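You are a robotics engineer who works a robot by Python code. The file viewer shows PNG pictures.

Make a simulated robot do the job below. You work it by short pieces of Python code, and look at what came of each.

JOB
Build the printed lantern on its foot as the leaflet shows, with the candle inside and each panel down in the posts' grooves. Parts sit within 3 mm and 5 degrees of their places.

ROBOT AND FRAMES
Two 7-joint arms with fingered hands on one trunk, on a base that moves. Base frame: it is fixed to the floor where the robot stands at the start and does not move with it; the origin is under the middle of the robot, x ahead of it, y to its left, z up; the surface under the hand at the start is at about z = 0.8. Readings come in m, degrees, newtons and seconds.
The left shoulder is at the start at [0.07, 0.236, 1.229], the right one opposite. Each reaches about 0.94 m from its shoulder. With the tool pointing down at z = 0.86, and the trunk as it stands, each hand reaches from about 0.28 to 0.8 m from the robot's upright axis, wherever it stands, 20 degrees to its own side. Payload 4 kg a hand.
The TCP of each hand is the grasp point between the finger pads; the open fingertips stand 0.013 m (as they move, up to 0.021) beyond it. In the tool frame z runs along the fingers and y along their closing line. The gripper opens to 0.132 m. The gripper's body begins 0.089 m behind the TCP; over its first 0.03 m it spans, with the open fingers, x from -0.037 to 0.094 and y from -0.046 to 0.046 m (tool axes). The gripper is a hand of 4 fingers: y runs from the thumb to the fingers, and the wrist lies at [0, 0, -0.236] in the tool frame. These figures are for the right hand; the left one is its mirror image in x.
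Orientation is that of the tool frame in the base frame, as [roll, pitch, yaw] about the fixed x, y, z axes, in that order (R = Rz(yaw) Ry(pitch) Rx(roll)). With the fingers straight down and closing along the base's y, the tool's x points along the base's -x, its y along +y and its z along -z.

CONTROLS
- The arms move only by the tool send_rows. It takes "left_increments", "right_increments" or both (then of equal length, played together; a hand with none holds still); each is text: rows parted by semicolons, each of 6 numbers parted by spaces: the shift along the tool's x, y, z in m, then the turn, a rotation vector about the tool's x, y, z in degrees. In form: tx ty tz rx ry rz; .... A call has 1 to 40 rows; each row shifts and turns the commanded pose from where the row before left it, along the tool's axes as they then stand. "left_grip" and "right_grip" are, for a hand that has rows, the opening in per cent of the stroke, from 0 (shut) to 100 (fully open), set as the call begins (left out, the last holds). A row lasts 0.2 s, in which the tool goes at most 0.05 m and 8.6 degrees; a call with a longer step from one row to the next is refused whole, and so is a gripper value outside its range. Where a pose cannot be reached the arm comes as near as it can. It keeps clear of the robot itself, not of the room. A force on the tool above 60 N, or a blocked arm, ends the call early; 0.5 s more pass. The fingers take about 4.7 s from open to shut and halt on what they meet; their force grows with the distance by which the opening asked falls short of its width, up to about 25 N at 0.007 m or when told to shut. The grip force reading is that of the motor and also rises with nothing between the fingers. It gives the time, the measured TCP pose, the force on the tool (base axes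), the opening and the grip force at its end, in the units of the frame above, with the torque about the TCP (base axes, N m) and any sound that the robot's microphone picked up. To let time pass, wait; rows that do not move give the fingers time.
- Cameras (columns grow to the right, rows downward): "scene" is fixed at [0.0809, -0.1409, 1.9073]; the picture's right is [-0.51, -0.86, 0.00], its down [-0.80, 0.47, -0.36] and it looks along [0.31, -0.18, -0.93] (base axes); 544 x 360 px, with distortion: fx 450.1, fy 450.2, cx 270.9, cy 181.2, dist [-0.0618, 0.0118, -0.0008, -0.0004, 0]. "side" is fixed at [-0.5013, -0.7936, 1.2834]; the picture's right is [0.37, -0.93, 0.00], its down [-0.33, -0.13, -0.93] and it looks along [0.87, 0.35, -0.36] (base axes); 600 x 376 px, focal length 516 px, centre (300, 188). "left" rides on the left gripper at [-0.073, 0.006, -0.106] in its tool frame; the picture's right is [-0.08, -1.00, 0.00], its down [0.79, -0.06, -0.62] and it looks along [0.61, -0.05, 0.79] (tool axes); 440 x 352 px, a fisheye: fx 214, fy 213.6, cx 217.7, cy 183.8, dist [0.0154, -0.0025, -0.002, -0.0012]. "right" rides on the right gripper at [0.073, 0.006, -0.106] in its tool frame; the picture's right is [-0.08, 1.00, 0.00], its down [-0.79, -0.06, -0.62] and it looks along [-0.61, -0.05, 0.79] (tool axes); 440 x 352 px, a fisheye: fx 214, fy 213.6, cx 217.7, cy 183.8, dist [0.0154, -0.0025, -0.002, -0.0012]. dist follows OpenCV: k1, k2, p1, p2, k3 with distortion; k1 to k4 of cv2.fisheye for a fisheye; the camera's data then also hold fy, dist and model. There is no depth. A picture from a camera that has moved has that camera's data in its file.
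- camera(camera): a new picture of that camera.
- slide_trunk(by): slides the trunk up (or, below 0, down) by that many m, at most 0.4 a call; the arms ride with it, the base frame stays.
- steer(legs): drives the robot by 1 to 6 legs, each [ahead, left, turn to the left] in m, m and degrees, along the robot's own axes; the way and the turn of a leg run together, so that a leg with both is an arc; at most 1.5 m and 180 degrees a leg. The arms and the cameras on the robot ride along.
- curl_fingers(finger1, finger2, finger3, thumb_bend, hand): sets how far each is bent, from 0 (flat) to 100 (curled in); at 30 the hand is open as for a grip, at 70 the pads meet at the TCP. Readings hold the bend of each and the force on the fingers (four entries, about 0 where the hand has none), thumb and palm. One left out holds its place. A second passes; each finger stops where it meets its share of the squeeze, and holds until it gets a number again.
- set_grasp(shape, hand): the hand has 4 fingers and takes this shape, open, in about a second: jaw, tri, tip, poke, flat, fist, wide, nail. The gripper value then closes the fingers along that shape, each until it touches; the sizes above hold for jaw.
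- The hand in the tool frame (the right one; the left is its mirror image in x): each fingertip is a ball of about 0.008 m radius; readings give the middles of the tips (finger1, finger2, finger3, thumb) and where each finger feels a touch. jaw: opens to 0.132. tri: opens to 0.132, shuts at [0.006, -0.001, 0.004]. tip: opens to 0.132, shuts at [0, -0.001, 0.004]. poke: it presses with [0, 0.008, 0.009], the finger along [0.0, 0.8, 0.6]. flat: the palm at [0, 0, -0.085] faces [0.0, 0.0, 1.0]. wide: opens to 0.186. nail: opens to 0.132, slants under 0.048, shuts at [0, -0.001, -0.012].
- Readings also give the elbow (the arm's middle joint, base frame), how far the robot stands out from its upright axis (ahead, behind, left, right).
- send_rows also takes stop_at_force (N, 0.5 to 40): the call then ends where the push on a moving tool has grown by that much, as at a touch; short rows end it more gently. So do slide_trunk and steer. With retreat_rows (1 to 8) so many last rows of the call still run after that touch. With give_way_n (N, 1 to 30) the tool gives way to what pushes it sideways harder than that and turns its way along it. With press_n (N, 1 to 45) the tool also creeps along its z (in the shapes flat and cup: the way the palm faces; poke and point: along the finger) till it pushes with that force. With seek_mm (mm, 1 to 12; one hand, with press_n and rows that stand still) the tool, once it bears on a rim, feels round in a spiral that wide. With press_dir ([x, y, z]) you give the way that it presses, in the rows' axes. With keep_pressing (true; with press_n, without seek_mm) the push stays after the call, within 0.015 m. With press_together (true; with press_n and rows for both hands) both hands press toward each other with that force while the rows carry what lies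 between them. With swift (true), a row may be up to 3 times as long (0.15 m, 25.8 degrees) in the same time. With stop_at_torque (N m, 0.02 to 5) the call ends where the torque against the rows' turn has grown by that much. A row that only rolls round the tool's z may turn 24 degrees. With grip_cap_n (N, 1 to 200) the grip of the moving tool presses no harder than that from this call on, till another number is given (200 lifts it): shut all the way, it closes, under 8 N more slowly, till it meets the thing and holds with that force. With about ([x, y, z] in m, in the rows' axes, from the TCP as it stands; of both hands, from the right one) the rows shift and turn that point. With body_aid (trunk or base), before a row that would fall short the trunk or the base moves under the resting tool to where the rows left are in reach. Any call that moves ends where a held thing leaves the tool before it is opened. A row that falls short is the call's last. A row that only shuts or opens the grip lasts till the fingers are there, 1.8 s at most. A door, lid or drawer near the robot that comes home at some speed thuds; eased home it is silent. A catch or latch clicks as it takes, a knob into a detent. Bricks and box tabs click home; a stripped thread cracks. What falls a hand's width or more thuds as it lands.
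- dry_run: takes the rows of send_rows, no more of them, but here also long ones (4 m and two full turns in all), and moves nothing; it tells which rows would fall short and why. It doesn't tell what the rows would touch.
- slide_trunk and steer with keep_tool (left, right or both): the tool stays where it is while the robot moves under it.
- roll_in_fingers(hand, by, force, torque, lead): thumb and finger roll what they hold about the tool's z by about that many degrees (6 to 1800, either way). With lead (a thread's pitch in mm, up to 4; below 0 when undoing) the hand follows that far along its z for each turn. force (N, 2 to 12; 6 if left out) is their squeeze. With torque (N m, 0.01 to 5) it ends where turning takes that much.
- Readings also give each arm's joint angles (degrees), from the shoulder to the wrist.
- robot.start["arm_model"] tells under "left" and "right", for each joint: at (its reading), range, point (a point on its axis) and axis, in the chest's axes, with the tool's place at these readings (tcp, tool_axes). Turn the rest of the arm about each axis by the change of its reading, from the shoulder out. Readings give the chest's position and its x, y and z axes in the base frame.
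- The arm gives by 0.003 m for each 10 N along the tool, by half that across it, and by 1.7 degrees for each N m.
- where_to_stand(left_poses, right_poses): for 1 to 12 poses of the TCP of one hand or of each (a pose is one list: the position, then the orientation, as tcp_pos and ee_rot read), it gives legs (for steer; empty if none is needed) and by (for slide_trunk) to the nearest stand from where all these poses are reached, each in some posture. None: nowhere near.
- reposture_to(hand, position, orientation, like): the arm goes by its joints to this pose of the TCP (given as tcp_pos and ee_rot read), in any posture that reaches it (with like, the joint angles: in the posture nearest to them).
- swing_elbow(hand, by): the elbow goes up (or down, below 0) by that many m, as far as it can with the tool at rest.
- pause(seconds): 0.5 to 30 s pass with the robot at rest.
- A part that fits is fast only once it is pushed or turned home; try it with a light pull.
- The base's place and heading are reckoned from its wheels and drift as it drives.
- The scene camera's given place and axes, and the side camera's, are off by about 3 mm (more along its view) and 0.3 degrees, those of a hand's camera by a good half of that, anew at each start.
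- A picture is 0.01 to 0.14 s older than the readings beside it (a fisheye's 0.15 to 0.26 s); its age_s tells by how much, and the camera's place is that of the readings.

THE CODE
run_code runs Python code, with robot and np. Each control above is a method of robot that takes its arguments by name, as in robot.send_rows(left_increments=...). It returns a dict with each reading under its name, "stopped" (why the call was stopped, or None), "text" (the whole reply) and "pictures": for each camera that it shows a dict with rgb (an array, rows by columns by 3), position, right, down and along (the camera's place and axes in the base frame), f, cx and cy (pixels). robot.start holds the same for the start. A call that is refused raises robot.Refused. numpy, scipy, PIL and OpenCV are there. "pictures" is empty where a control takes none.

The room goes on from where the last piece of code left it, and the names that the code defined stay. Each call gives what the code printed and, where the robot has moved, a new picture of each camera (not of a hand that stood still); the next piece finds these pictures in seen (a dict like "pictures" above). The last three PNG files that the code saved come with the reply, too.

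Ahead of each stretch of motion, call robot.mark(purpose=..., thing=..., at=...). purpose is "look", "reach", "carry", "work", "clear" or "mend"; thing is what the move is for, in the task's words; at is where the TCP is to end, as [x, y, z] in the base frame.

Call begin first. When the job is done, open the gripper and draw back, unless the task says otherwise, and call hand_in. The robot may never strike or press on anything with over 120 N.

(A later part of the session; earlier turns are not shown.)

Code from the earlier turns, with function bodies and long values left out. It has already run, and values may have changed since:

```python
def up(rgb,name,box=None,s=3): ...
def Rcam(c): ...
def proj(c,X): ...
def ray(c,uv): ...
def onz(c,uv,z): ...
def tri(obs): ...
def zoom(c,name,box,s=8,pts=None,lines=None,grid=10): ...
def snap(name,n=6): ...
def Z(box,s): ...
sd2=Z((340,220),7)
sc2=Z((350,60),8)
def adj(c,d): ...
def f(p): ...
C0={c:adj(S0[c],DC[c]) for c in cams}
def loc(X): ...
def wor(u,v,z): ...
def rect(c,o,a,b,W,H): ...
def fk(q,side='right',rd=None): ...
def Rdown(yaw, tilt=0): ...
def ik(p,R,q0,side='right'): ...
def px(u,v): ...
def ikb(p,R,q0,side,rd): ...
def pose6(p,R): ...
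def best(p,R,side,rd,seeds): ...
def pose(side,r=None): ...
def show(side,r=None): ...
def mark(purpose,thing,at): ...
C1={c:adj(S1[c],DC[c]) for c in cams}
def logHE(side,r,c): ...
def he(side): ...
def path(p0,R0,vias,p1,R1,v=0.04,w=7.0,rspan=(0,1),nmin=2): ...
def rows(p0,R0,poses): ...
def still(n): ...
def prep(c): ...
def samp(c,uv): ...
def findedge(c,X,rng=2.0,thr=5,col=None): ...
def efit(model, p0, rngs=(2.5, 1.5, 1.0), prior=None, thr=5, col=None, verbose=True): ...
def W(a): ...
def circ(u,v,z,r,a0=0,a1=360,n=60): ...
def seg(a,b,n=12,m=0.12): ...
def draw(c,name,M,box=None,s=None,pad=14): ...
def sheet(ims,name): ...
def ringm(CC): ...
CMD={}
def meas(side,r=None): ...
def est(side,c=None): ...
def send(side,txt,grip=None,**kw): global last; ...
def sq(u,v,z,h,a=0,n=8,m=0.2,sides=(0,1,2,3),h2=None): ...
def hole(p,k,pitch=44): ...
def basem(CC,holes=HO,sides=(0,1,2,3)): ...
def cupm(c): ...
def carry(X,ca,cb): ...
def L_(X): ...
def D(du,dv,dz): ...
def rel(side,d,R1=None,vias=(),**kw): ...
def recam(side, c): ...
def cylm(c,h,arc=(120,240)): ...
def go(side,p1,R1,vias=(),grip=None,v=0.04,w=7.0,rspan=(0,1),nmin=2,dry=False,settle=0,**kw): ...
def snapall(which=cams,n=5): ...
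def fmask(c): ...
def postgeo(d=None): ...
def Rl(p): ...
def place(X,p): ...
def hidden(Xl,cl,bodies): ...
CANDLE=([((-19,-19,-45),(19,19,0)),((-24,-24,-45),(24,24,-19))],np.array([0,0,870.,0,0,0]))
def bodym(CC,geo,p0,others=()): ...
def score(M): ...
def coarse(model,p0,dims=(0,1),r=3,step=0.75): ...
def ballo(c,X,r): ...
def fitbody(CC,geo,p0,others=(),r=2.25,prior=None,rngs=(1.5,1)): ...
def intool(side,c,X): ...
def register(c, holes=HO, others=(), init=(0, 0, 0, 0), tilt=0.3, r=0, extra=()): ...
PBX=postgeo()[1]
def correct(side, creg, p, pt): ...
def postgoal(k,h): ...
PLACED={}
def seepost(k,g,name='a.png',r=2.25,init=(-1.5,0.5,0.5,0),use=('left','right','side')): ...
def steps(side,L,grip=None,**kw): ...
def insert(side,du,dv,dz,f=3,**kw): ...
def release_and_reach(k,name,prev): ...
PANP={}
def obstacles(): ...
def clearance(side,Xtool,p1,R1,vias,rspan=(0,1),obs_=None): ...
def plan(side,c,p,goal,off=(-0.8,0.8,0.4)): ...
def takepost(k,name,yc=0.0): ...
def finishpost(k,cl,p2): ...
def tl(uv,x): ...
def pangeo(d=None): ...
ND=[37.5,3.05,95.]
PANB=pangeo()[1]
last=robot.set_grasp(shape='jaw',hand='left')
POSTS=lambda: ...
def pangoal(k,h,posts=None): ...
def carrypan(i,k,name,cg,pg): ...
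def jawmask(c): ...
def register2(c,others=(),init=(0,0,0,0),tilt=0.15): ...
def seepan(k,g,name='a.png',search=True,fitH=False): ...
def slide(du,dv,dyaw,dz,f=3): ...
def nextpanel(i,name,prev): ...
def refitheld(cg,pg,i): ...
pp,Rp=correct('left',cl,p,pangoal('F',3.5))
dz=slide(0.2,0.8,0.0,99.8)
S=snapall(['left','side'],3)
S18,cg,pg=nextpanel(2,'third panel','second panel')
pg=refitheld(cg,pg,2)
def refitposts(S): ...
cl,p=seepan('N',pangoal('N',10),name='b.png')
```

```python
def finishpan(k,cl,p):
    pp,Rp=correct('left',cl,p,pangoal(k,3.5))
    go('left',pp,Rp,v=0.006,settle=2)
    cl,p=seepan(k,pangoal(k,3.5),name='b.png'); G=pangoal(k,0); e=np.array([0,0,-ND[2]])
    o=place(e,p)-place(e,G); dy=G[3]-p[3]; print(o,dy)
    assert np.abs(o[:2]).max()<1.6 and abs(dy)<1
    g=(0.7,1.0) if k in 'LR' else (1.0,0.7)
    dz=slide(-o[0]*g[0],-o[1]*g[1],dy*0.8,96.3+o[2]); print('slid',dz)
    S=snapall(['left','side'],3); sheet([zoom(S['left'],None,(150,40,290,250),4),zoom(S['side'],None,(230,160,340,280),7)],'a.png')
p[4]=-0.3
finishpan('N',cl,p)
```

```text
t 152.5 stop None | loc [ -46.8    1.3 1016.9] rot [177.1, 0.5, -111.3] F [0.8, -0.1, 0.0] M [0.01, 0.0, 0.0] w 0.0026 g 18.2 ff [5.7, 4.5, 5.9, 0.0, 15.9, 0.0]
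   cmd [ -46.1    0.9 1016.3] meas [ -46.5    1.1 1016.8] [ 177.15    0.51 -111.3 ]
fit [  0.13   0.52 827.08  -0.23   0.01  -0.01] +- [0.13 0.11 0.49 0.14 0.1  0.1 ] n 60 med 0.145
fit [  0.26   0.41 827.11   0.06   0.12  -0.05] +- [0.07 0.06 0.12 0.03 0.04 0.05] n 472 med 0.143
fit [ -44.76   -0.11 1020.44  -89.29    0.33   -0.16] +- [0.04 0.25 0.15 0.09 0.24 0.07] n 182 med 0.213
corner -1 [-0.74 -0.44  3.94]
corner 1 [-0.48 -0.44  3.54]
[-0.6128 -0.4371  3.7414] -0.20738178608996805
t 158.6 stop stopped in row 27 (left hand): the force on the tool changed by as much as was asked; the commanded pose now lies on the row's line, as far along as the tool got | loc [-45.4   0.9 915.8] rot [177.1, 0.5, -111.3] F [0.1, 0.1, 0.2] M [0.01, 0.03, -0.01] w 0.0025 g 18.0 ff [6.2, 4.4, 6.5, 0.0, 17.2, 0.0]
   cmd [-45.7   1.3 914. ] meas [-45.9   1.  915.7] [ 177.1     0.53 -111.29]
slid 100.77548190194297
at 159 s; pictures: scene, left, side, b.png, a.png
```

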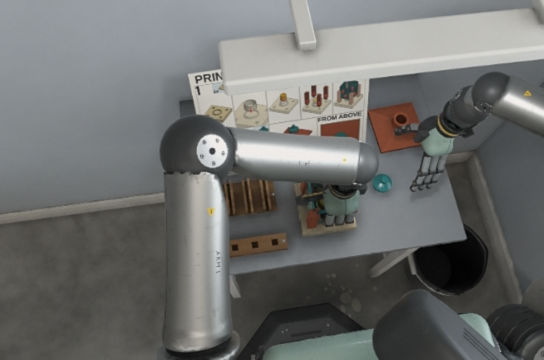

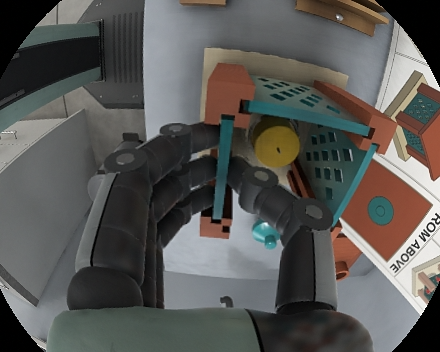

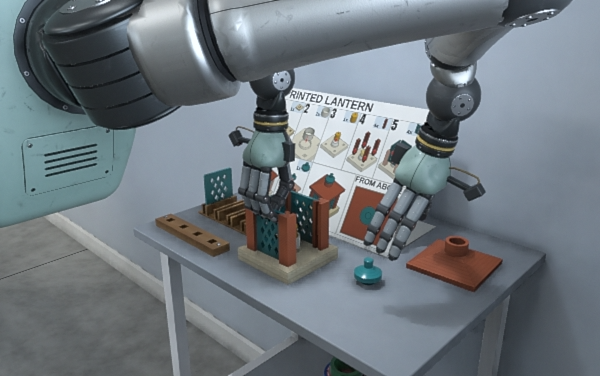

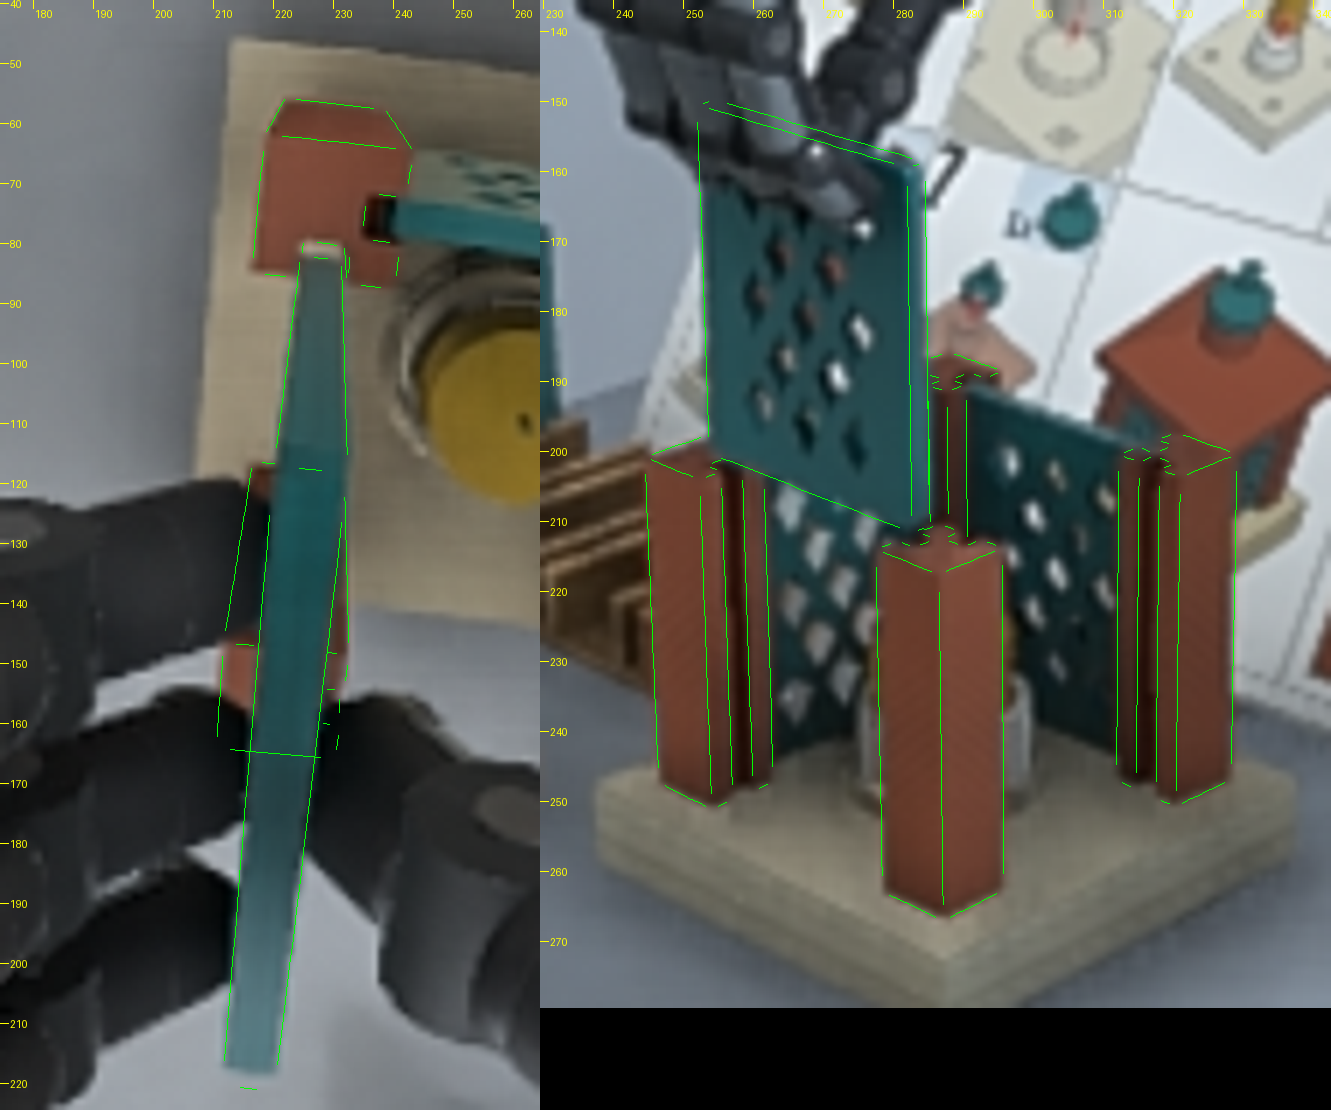

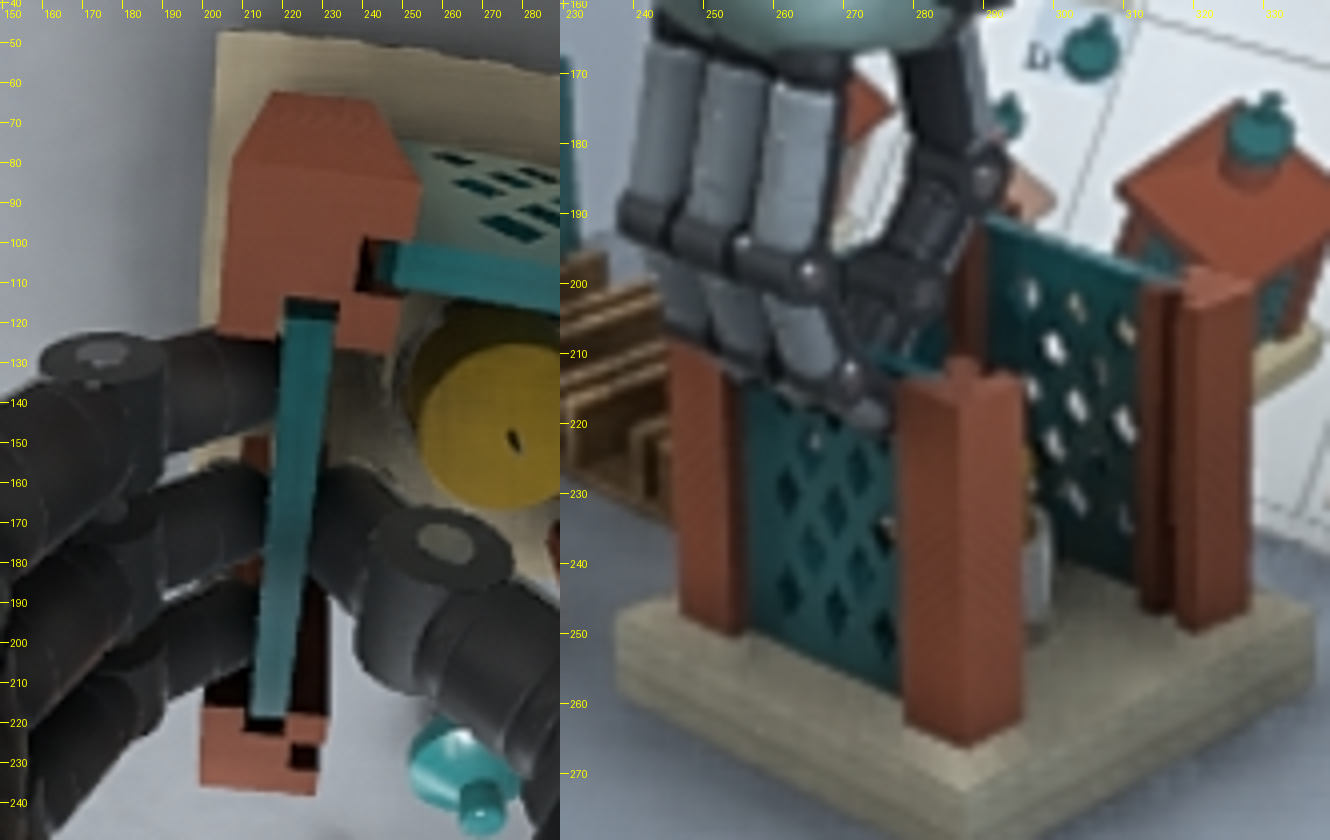

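```python
PANP['N']=pangoal('N',-96)
S19,cg,pg=nextpanel(1,'fourth panel','third panel')
pg=refitheld(cg,pg,1)
assert last['left_finger forces'][4]>8 and min(last['left_finger forces'][:3])>2
refitposts(S19)
pg[4]=2.8
carrypan(1,'R','fourth panel',cg,pg)
cl,p=seepan('R',pangoal('R',10),name='b.png')
```

```text
t 160.0 stop None | loc [-45.5   0.9 915.7] rot [177.1, 0.5, -111.3] F [-0.2, 0.4, 0.1] M [0.0, 0.04, -0.02] w 0.0197 g 0.2 ff [0.1, 0.1, 0.1, 0.0, 0.0, 0.0]
   cmd [-45.9   1.  915.7] meas [-46.    0.9 915.6] [ 177.09    0.53 -111.29]
t 163.7 stop None | loc [ 54.5 285.4 920.7] rot [-180.0, 0.0, -22.4] F [0.1, 1.4, -0.7] M [0.04, -0.02, -0.02] w 0.0197 g 0.1 ff [0.1, 0.1, 0.0, 0.0, 0.1, 0.0]
   cmd [ 54.2 283.9 920. ] meas [ 54.2 285.1 920.2] [-179.96    0.05  -22.37]
fit [ 54.57 284.37 900.97  -0.15   0.26   0.  ] +- [0.2  0.05 0.1  0.09 0.12 0.02] n 90 med 0.26
in tool [ 0.795   0.4815 28.1597]
t 165.0 stop None | loc [ 56.  282.5 896.6] rot [-179.9, -0.1, -22.5] F [-1.1, -0.5, 0.2] M [-0.01, 0.04, -0.02] w 0.0197 g 0.0 ff [0.1, 0.1, 0.0, 0.0, 0.1, 0.0]
   cmd [ 55.3 284.  896.4] meas [ 55.1 283.1 897. ] [-179.93   -0.01  -22.43]
t 166.7 stop None | loc [ 56.2 282.4 896.5] rot [-180.0, -0.1, -22.5] F [0.4, -0.2, -0.6] M [-0.03, -0.05, -0.06] w 0.0003 g 18.5 ff [6.4, 4.1, 6.7, 0.0, 17.2, 0.1]
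   cmd [ 55.2 283.7 896.6] meas [ 55.2 282.9 896.9] [180.    -0.02 -22.44]
[[-0.0224, 0.0084, 0.0058], [-0.0003, 0.0079, 0.0049], [0.0233, 0.0069, 0.0064], [0.0, -0.0108, 0.004]] [-0.03, -0.08, 0.32]
fit [ 54.67 284.28 901.     0.25   0.8    0.  ] +- [0.12 0.04 0.11 0.08 0.09 0.02] n 89 med 0.263
in tool [ 0.3659 -0.9519  5.8282]
fit [ 54.65 284.28 901.02   0.25   0.79   0.01] +- [0.12 0.04 0.11 0.08 0.09 0.02] n 89 med 0.272
in tool [ 0.3487 -0.9509  5.8036]
fit [ -0.71   1.1  823.66  -0.25   0.03  -0.06] +- [0.19 0.73 0.49 0.2  0.11 0.13] n 46 med 0.125
TL [ 44.98  43.52 921.47 179.81] fit [ 45.16  43.35 921.52 180.49  -0.    -0.  ] +- [0.08 0.11 0.08 0.42 0.01 0.01] n 275 med 0.249
TR [ 43.65 -44.34 921.54  89.07] fit [ 43.99 -44.16 921.73  88.03   0.    -0.  ] +- [0.07 0.09 0.08 0.43 0.01 0.01] n 375 med 0.198
BR [-43.51 -42.96 921.55   0.39] fit [-43.49 -42.91 921.62   1.16   0.    -0.  ] +- [0.06 0.08 0.06 0.34 0.01 0.01] n 380 med 0.167
BL [-44.14  44.7  921.66 -90.29] fit [-44.33  44.3  921.69 -90.86  -0.    -0.01] +- [0.08 0.08 0.06 0.4  0.01 0.01] n 316 med 0.164
(np.float64(11.3), array([  -2.,  -44., 1024.]), array([-44., -43., 922.]))
13 rows: every row is in reach
t 170.2 stop None | loc [   1.2  -44.9 1024. ] rot [177.0, 0.1, -23.6] F [0.3, -0.2, -0.7] M [-0.01, -0.04, 0.03] w 0.0 g 17.8 ff [6.3, 4.2, 6.7, 0.0, 17.2, 0.0]
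   cmd [  -1.6  -43.9 1023.8] meas [   1.   -44.4 1024.2] [177.03   0.08 -23.65]
elbow [ -86.9901  247.278  1402.    ]
fit [ -0.48   1.19 826.72  -0.25   0.    -0.  ] +- [0.11 0.14 0.77 0.14 0.1  0.1 ] n 51 med 0.145
fit [ -0.35   1.27 826.74   0.01   0.01  -0.03] +- [0.06 0.07 0.14 0.03 0.05 0.05] n 440 med 0.155
fit [  -0.63  -44.42 1026.5    -1.06   -0.07   -0.39] +- [0.11 0.04 0.14 0.08 0.07 0.11] n 184 med 0.162
corner -1 [-0.06 -0.98  9.56]
corner 1 [-0.06 -0.97 10.04]
at 170 s; pictures: scene, left, side, a.png, b.png
```

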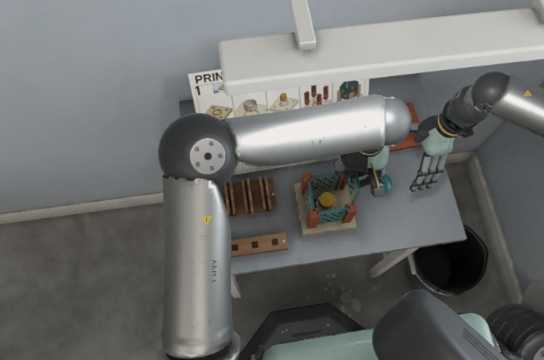

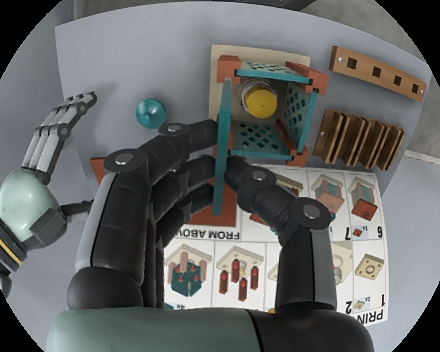

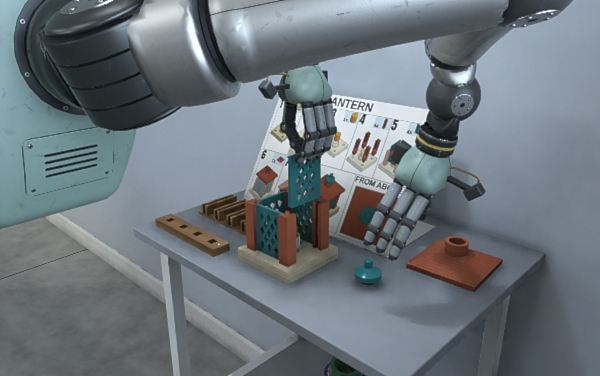

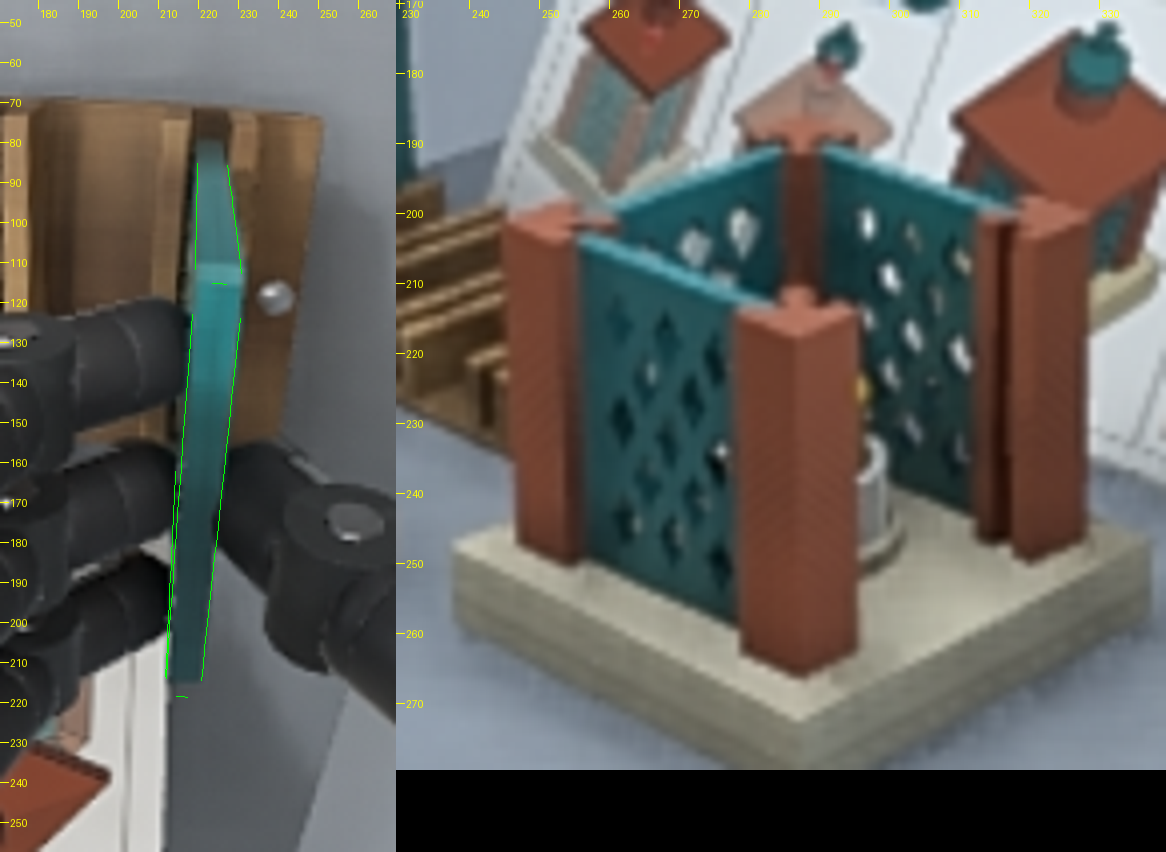

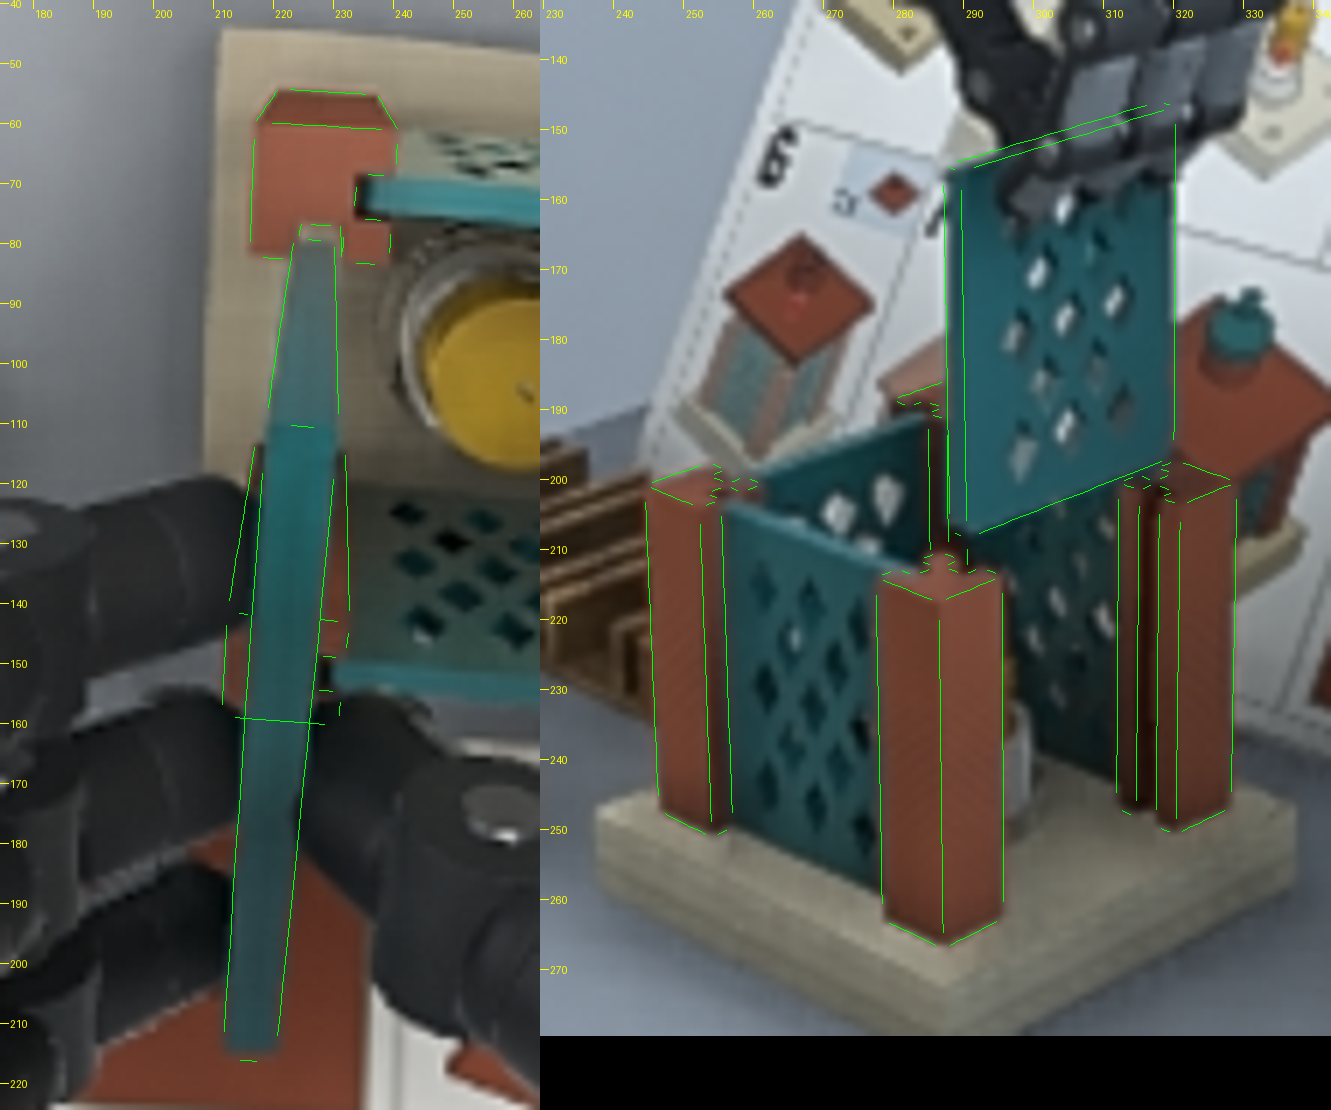

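```python
PLACED['TR'][:2]=[43.85,-44.2]
p[5]=-0.2; p[0]+=0.3
finishpan('R',cl,p)
```

```text
t 171.5 stop None | loc [  -0.4  -43.4 1017.6] rot [177.6, 0.1, -23.2] F [-0.6, 0.3, 0.1] M [0.02, -0.02, 0.03] w 0.0003 g 18.1 ff [6.9, 4.0, 7.5, 0.1, 18.5, 0.1]
   cmd [  -0.2  -43.1 1017.6] meas [  -0.2  -43.5 1017.3] [177.55   0.08 -23.16]
fit [ -1.82   1.86 827.15   0.37   0.     0.  ] +- [0.1  0.12 0.75 0.13 0.1  0.1 ] n 51 med 0.101
fit [ -1.69   1.77 826.74   0.53   0.57  -0.04] +- [0.06 0.07 0.13 0.03 0.05 0.04] n 423 med 0.147
fit [  -0.53  -42.55 1019.25   -0.64   -0.29   -0.45] +- [0.1  0.04 0.16 0.08 0.07 0.1 ] n 182 med 0.185
corner -1 [0.04 0.27 2.27]
corner 1 [0.04 0.65 2.83]
[0.0392 0.4602 2.5508] -0.30743534521244165
t 177.4 stop stopped in row 26 (left hand): the force on the tool changed by as much as was asked; the commanded pose now lies on the row's line, as far along as the tool got | loc [  1.9 -45.1 917.6] rot [177.4, 0.1, -23.3] F [0.4, -0.5, -0.4] M [0.02, 0.0, -0.03] w 0.0 g 18.1 ff [6.8, 3.8, 7.7, 0.0, 18.5, 0.1]
   cmd [ -0.1 -43.7 916.2] meas [  1.4 -44.8 917.5] [177.45   0.11 -23.31]
slid 99.98004028215435
at 177 s; pictures: scene, left, side, b.png, a.png
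```

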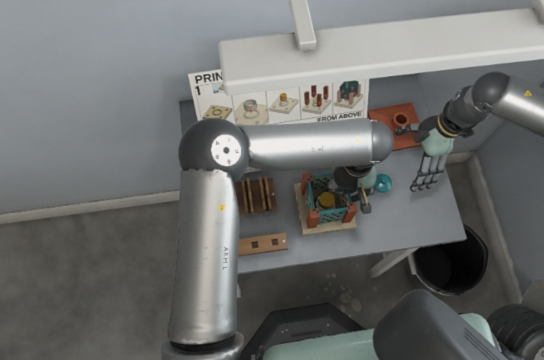

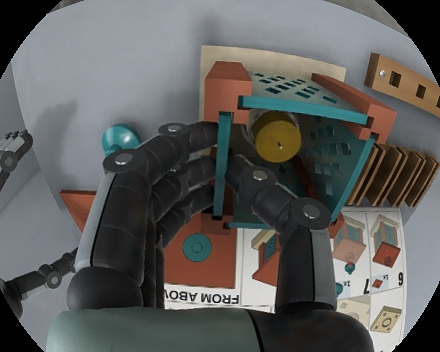

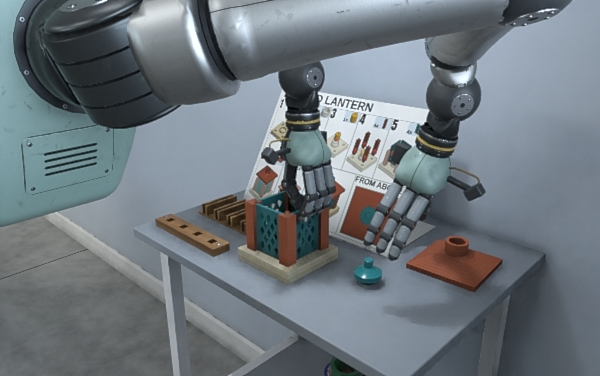

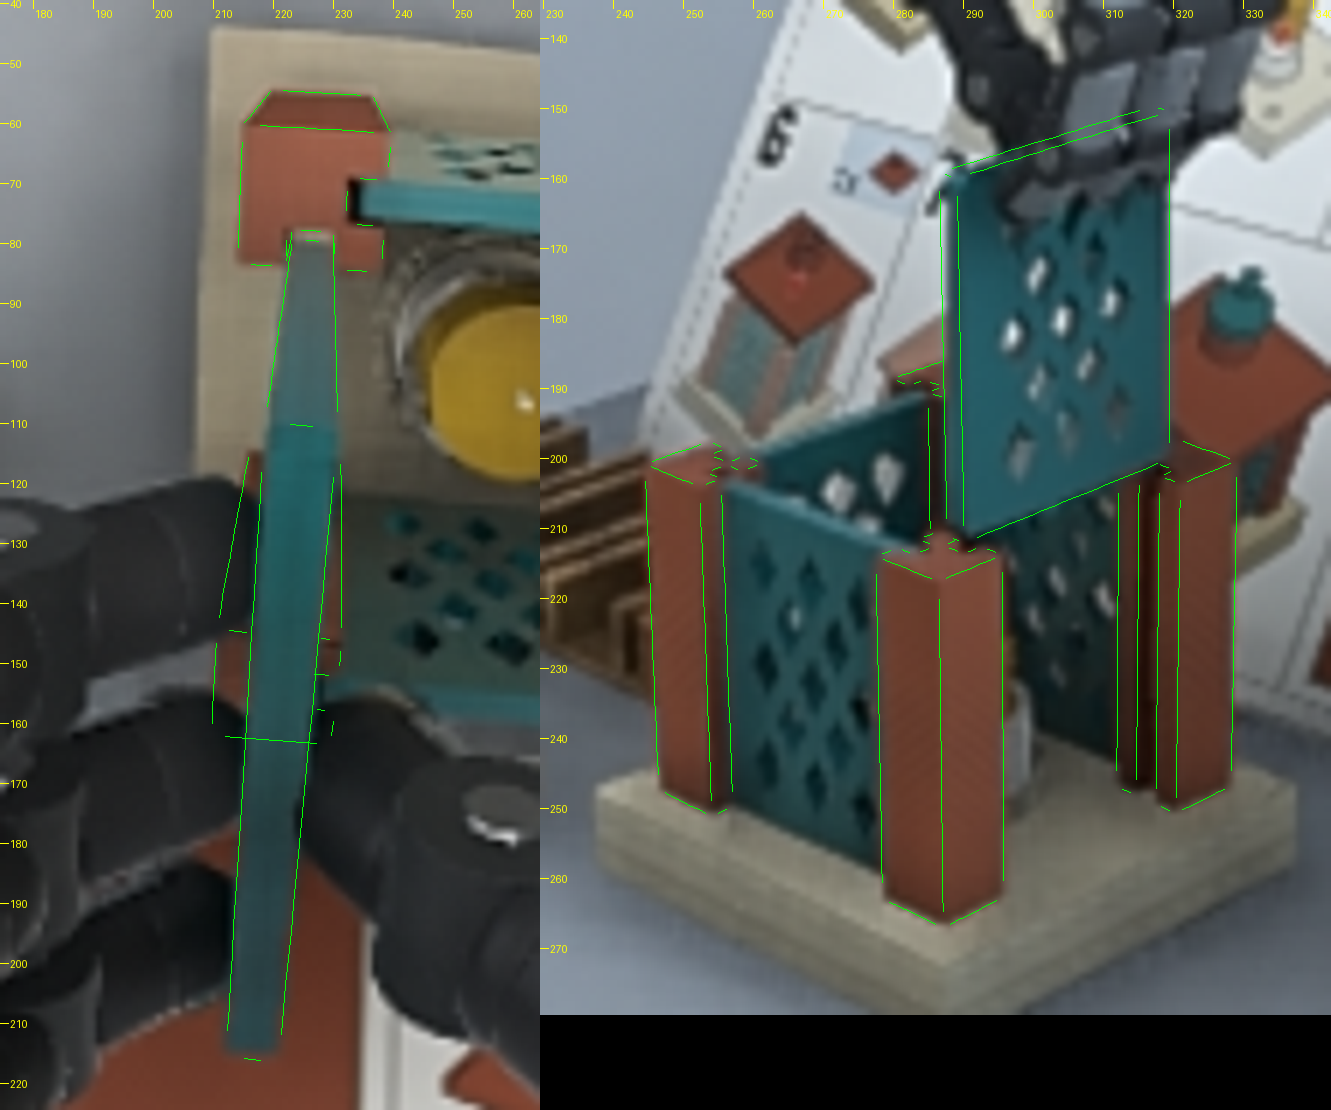

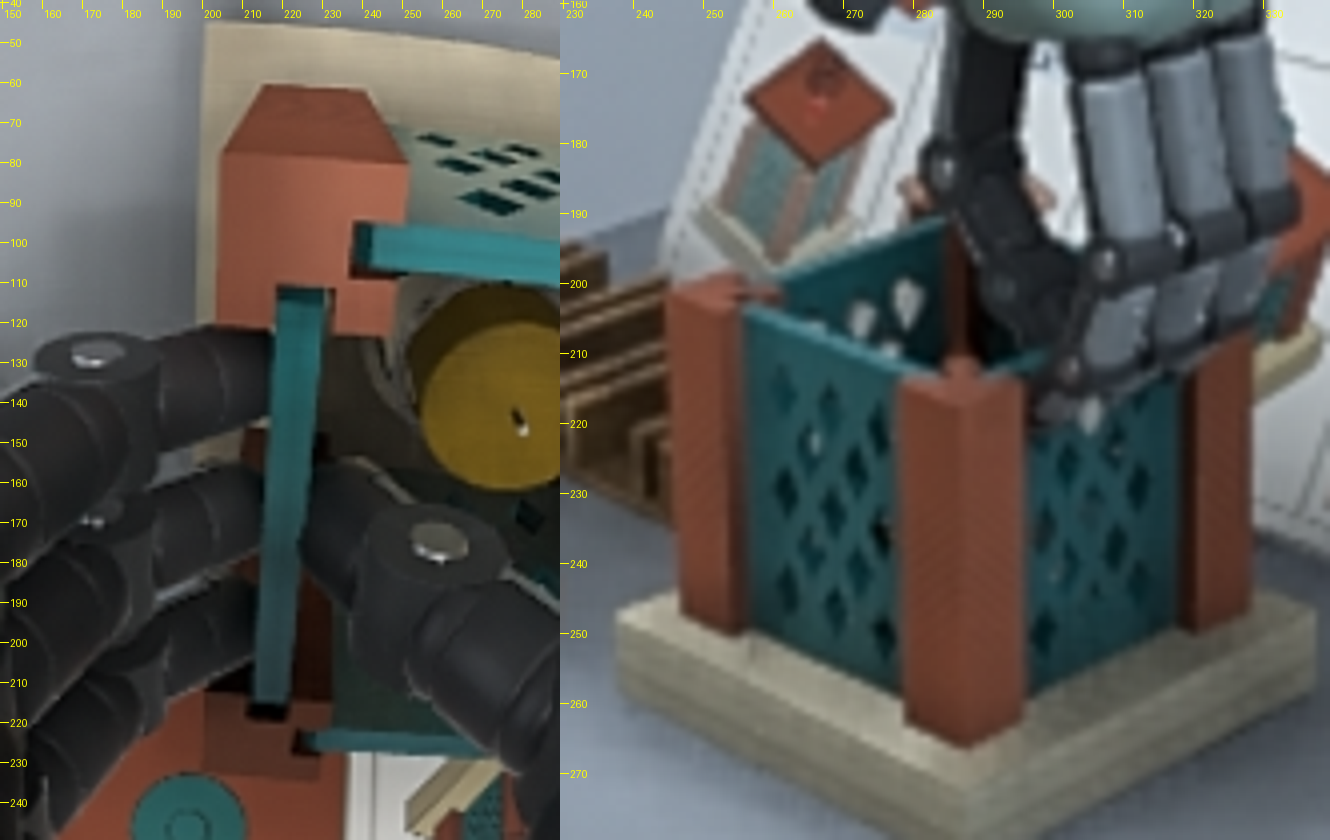

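```python
PANP['R']=pangoal('R',-96)
p0=L_(CMD['left'][0]); pl=W([-20,215,1005]); Rl_=Rdown(72,-8)
mark('clear','fourth panel',pl)
send('left',still(1),grip=15)
CMD['right']=meas('right')
PL=path(*CMD['left'],[W([p0[0],p0[1],940]),W([p0[0],p0[1],1000])],pl,Rl_,0.04,8.4,(0.14,1))
RR=Rdown(72); pr_=W([198,-242,885])
PR=path(*CMD['right'],[W([185,-245,925])],pr_,RR,0.04,7,(0,.9),nmin=len(PL))
assert len(PL)==len(PR)
tL=rows(*CMD['left'],PL)+'; '+still(2); tR=rows(*CMD['right'],PR)+'; '+still(2)
d=robot.dry_run(left_increments=tL,right_increments=tR)['text']; print(len(PL),d); assert 'fall short' not in d
print([np.round(L_(x[0])) for x in PL[:6]])
last=robot.send_rows(left_increments=tL,right_increments=tR,left_grip=100,right_grip=45)
show('left'); show('right')
for s,(a,b) in (('left',PL[-1]),('right',PR[-1])):
    pm,Rm=meas(s); CMD[s]=(a+0.35*(pm-a),b)
S20=snapall(); c=S20['right']
m=ringm([c]); pc_=efit(m,coarse(m,[198.5,-242.5,851,20.6,14.1],r=4,step=1),prior=[9,9,.01,9,9])
draw(c,'a.png',m(pc_),pad=70)
```

```text
t 178.8 stop None | loc [  0.3 -44.5 917.4] rot [177.4, 0.1, -23.3] F [-0.3, -0.4, -0.2] M [-0.03, 0.03, 0.01] w 0.0213 g 0.1 ff [0.0, 0.1, 0.0, 0.0, 0.1, 0.2]
   cmd [  1.4 -44.8 917.5] meas [ -0.  -44.  918.3] [177.42   0.12 -23.3 ]
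14 every row is in reach
left fingertips at the last pose, as now bent (base frame): [[0.36, -0.205, 0.996], [0.354, -0.227, 0.999], [0.346, -0.248, 1.002], [0.389, -0.238, 1.001]]
right fingertips at the last pose, as now bent (base frame): [[0.323, -0.735, 0.881], [0.33, -0.713, 0.88], [0.338, -0.691, 0.881], [0.473, -0.759, 0.883]]
[array([  1., -45., 928.]), array([  1., -45., 949.]), array([  1., -43., 975.]), array([ -1., -19., 986.]), array([ -3.,   6., 992.]), array([ -5.,  32., 995.])]
t 182.9 stop None | loc [ -19.7  215.9 1003.5] rot [-179.8, -8.0, -108.1] F [0.3, -0.6, 0.6] M [0.03, 0.0, 0.02] w 0.1315 g 0.1 ff [0.0, 0.0, 0.1, 0.1, 0.1, 0.0]
t 182.9 stop None | loc [ 199.1 -240.4  886.3] rot [-179.8, -0.1, -107.8] F [0.2, 0.1, -0.6] M [-0.01, -0.01, -0.01] w 0.0598 g 0.0 ff [0.0, 0.1, 0.1, 0.1, 0.0, 0.1]
fit [ 197.75 -242.22  851.     21.01   14.34] +- [0.05 0.06 0.01 0.08 0.05] n 87 med 0.15
at 183 s; pictures: scene, right, left, side, a.png
```

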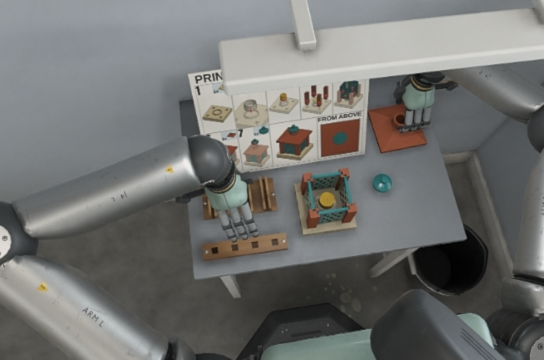

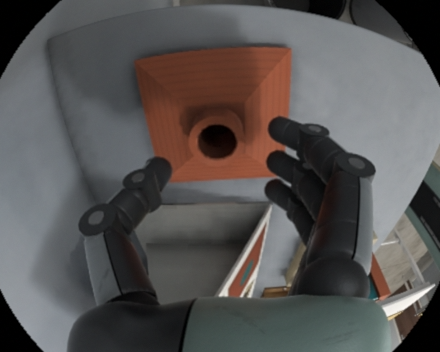

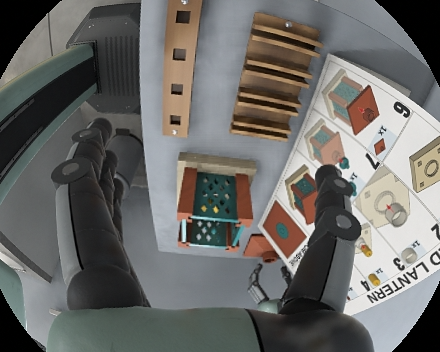

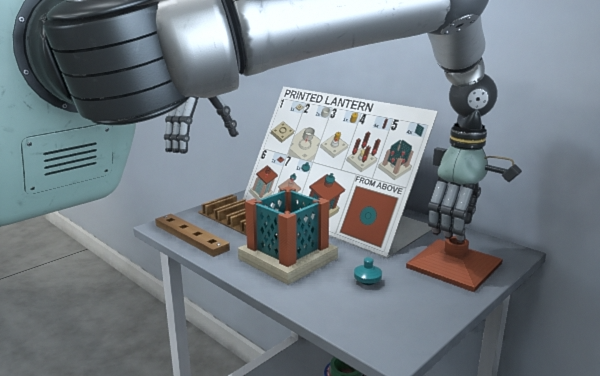

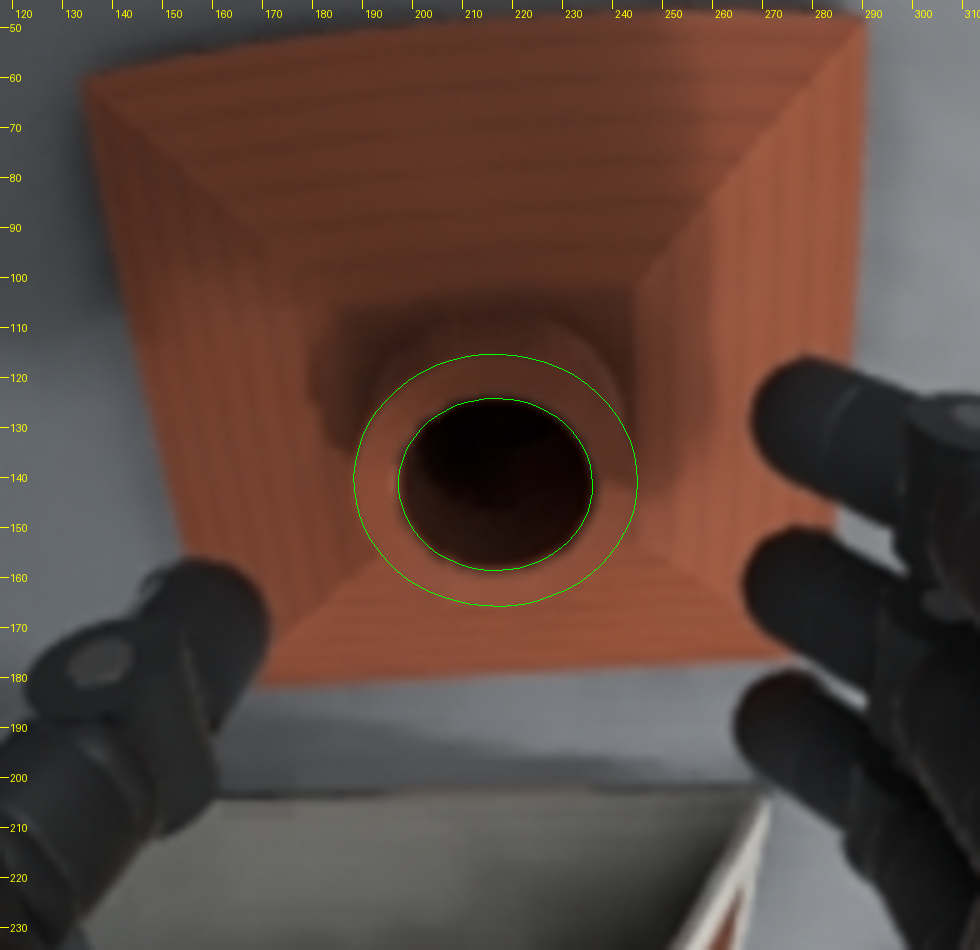

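```python
cL=register2(S20['left'],init=(-1,1,.8,0))
for k in PANP:
    oth=POSTS()+[(PANB,PANP[j]) for j in PANP if j!=k]
    print(k,end=' '); p,m=fitbody([cL,S20['side'],S20['scene']],pangeo,PANP[k],others=oth,r=0,rngs=(1.2,.8),prior=[2,2,9,9,2,2])
RD=[65.5,8.,42.]
def roofgeo(d=None):
    a,t,h=RD if d is None else d; K=[(a,-a),(a,a),(-a,a),(-a,-a)]; E=[]
    for i,(x,y) in enumerate(K):
        x2,y2=K[(i+1)%4]; E+=[seg((x,y,0),(x2,y2,0),24,.05),seg((x,y,-t),(x2,y2,-t),24,.05),seg((x,y,0),(x,y,-t),2,.35)]
    an=np.linspace(0,2*np.pi,40); E.append(np.c_[14.25*np.cos(an),14.25*np.sin(an),h+0*an])
    return E,[((-a,-a,-t),(a,a,0)),((-55,-55,0),(55,55,5)),((-42,-42,0),(42,42,12)),((-28,-28,0),(28,28,20)),((-21,-21,0),(21,21,h))]
pr0,m=fitbody([C0['right'],C1['side'],C1['scene']],roofgeo,[198.6,-243.6,809.8,4.3,0,0]+RD,r=0,prior=[9,9,9,9,.01,.01,9,9,9])
RD=list(pr0[6:])
pr1,m1=fitbody([c],roofgeo,pr0[:6]+[-1,1.3,-.7,0,0,0],r=0,prior=[9,9,9,9,.1,.1])
f,_=tri([(C0['side'],sd2(859,279)),(C0['scene'],sc2(484,551))]); print('frustum corner',L_(f))
sheet([draw(C1['side'],None,m(pr0),s=6),zoom(S20['left'],None,(165,140,275,260),6)],'a.png')
print(intool('right',c,place(np.array([0,0,RD[2]-10]),pr1)))
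```

```text
fit [ -1.6    0.26 826.55  -0.12   0.07  -0.04] +- [0.08 0.22 0.15 0.06 0.08 0.06] n 462 med 0.201
L fit [  2.33  44.12 919.57  -1.25  -0.55   0.23] +- [0.25 0.12 0.1  0.31 0.14 0.28] n 145 med 0.17
F fit [ 44.72  -2.14 919.97 -90.78  -0.33  -0.41] +- [0.14 0.3  0.2  0.34 0.37 0.2 ] n 134 med 0.177
N fit [-44.55   1.79 919.6  -89.03   0.05  -0.8 ] +- [0.09 0.32 0.12 0.21 0.3  0.15] n 154 med 0.168
R fit [  2.37 -43.81 919.66  -0.33   0.79  -0.01] +- [0.27 0.13 0.1  0.37 0.23 0.29] n 146 med 0.197
fit [ 198.91 -243.56  809.92    3.96    0.      0.     65.93    9.48   41.74] +- [0.08 0.05 0.1  0.07 0.01 0.01 0.05 0.16 0.15] n 563 med 0.157
fit [ 197.81 -242.09  808.78    3.83   -0.01    0.01] +- [0.05 0.05 0.11 0.06 0.06 0.07] n 150 med 0.155
frustum corner [ 175.8024 -269.0793  831.5112]
[ 1.0739 -0.4303 45.7632]
at 183 s; pictures: a.png
```

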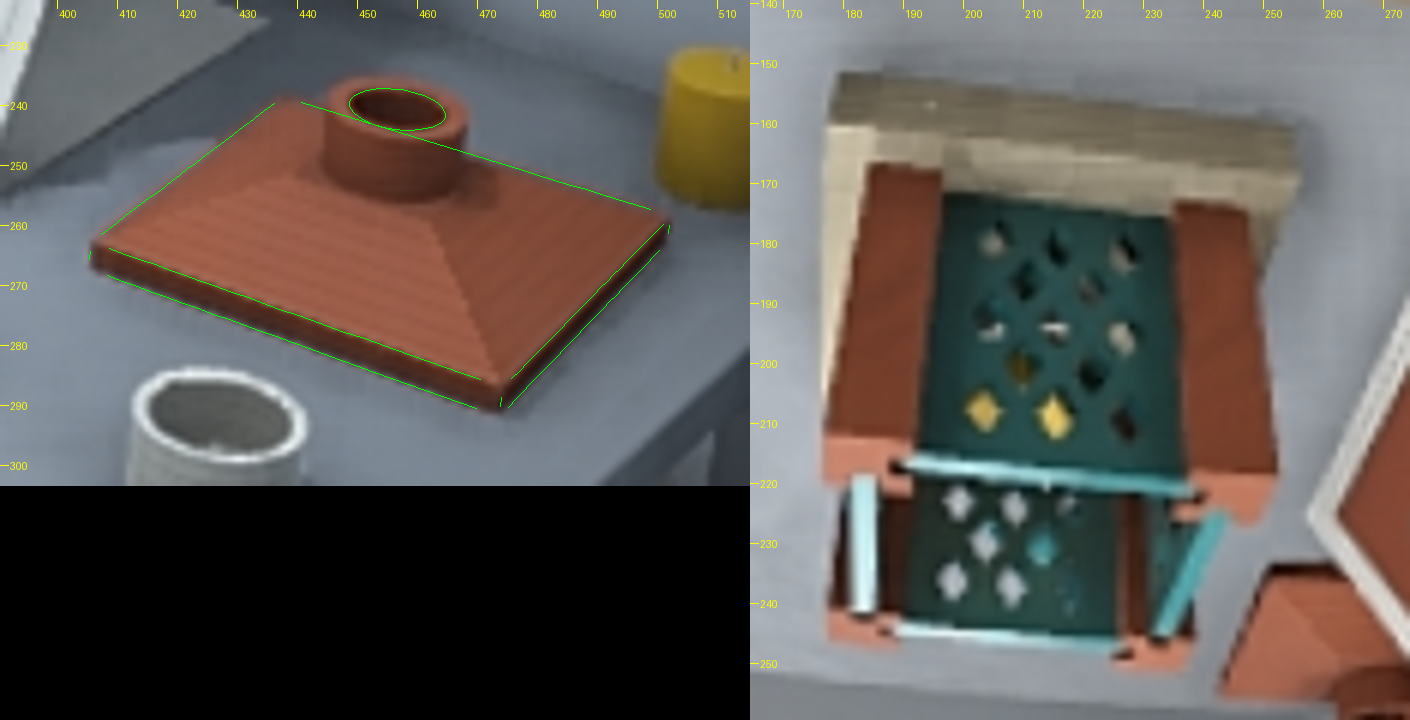

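```python
q=intool('right',c,place(np.array([0,0,RD[2]-10]),pr1))
pc,R=CMD['right']; pt_=pc+R@(q-[0.2,-1.3,5.6])/1000
mark('reach','roof',pt_)
r=go('right',pt_,RR,v=0.012,grip=41)
r=send('right',still(2),grip=0,grip_cap_n=18); print(r['right_fingertips'],r.get('right_touch'),r['right_mean force'])
S21=snapall(); cg=fmask(S21['right'])
pg,m=fitbody([cg],roofgeo,pr1,r=2.25,prior=[9,9,9,9,.1,.1])
print(intool('right',cg,place(np.array([0,0,RD[2]-10]),pg)))
draw(cg,'a.png',m(pg))
```

```text
t 184.5 stop None | loc [ 196.8 -242.8  846.2] rot [-179.9, -0.1, -107.8] F [-0.8, 0.2, -0.1] M [0.03, -0.03, -0.01] w 0.0539 g 0.1 ff [0.1, 0.0, 0.1, 0.0, 0.1, 0.0]
   cmd [ 197.3 -242.5  845.3] meas [ 197.3 -242.5  845.3] [-179.92   -0.1  -107.81]
t 187.1 stop None | loc [ 197.2 -242.5  846.2] rot [180.0, -0.1, -107.9] F [0.5, -0.1, -0.3] M [0.02, 0.02, -0.03] w 0.0293 g 12.3 ff [4.7, 2.9, 3.1, 0.1, 10.8, 0.0]
   cmd [ 197.3 -242.5  845.3] meas [ 197.7 -242.2  845.4] [-179.97   -0.1  -107.87]
[[0.0226, 0.0129, 0.0045], [0.0004, 0.0252, 0.0052], [-0.0227, 0.0111, 0.0057], [-0.0002, -0.0299, 0.0035]] [[0.0186, 0.0094, 0.0051], [0.0002, 0.019, 0.0047], [-0.0175, 0.0088, 0.0045], [0.0006, -0.0226, 0.0034]] [0.14, 0.1, 0.08]
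fit [ 199.11 -242.32  807.25    3.73    0.14   -0.03] +- [0.06 0.11 0.13 0.11 0.08 0.08] n 71 med 0.095
[ 0.5452 -0.9083  5.5652]
at 187 s; pictures: scene, right, side, a.png
```

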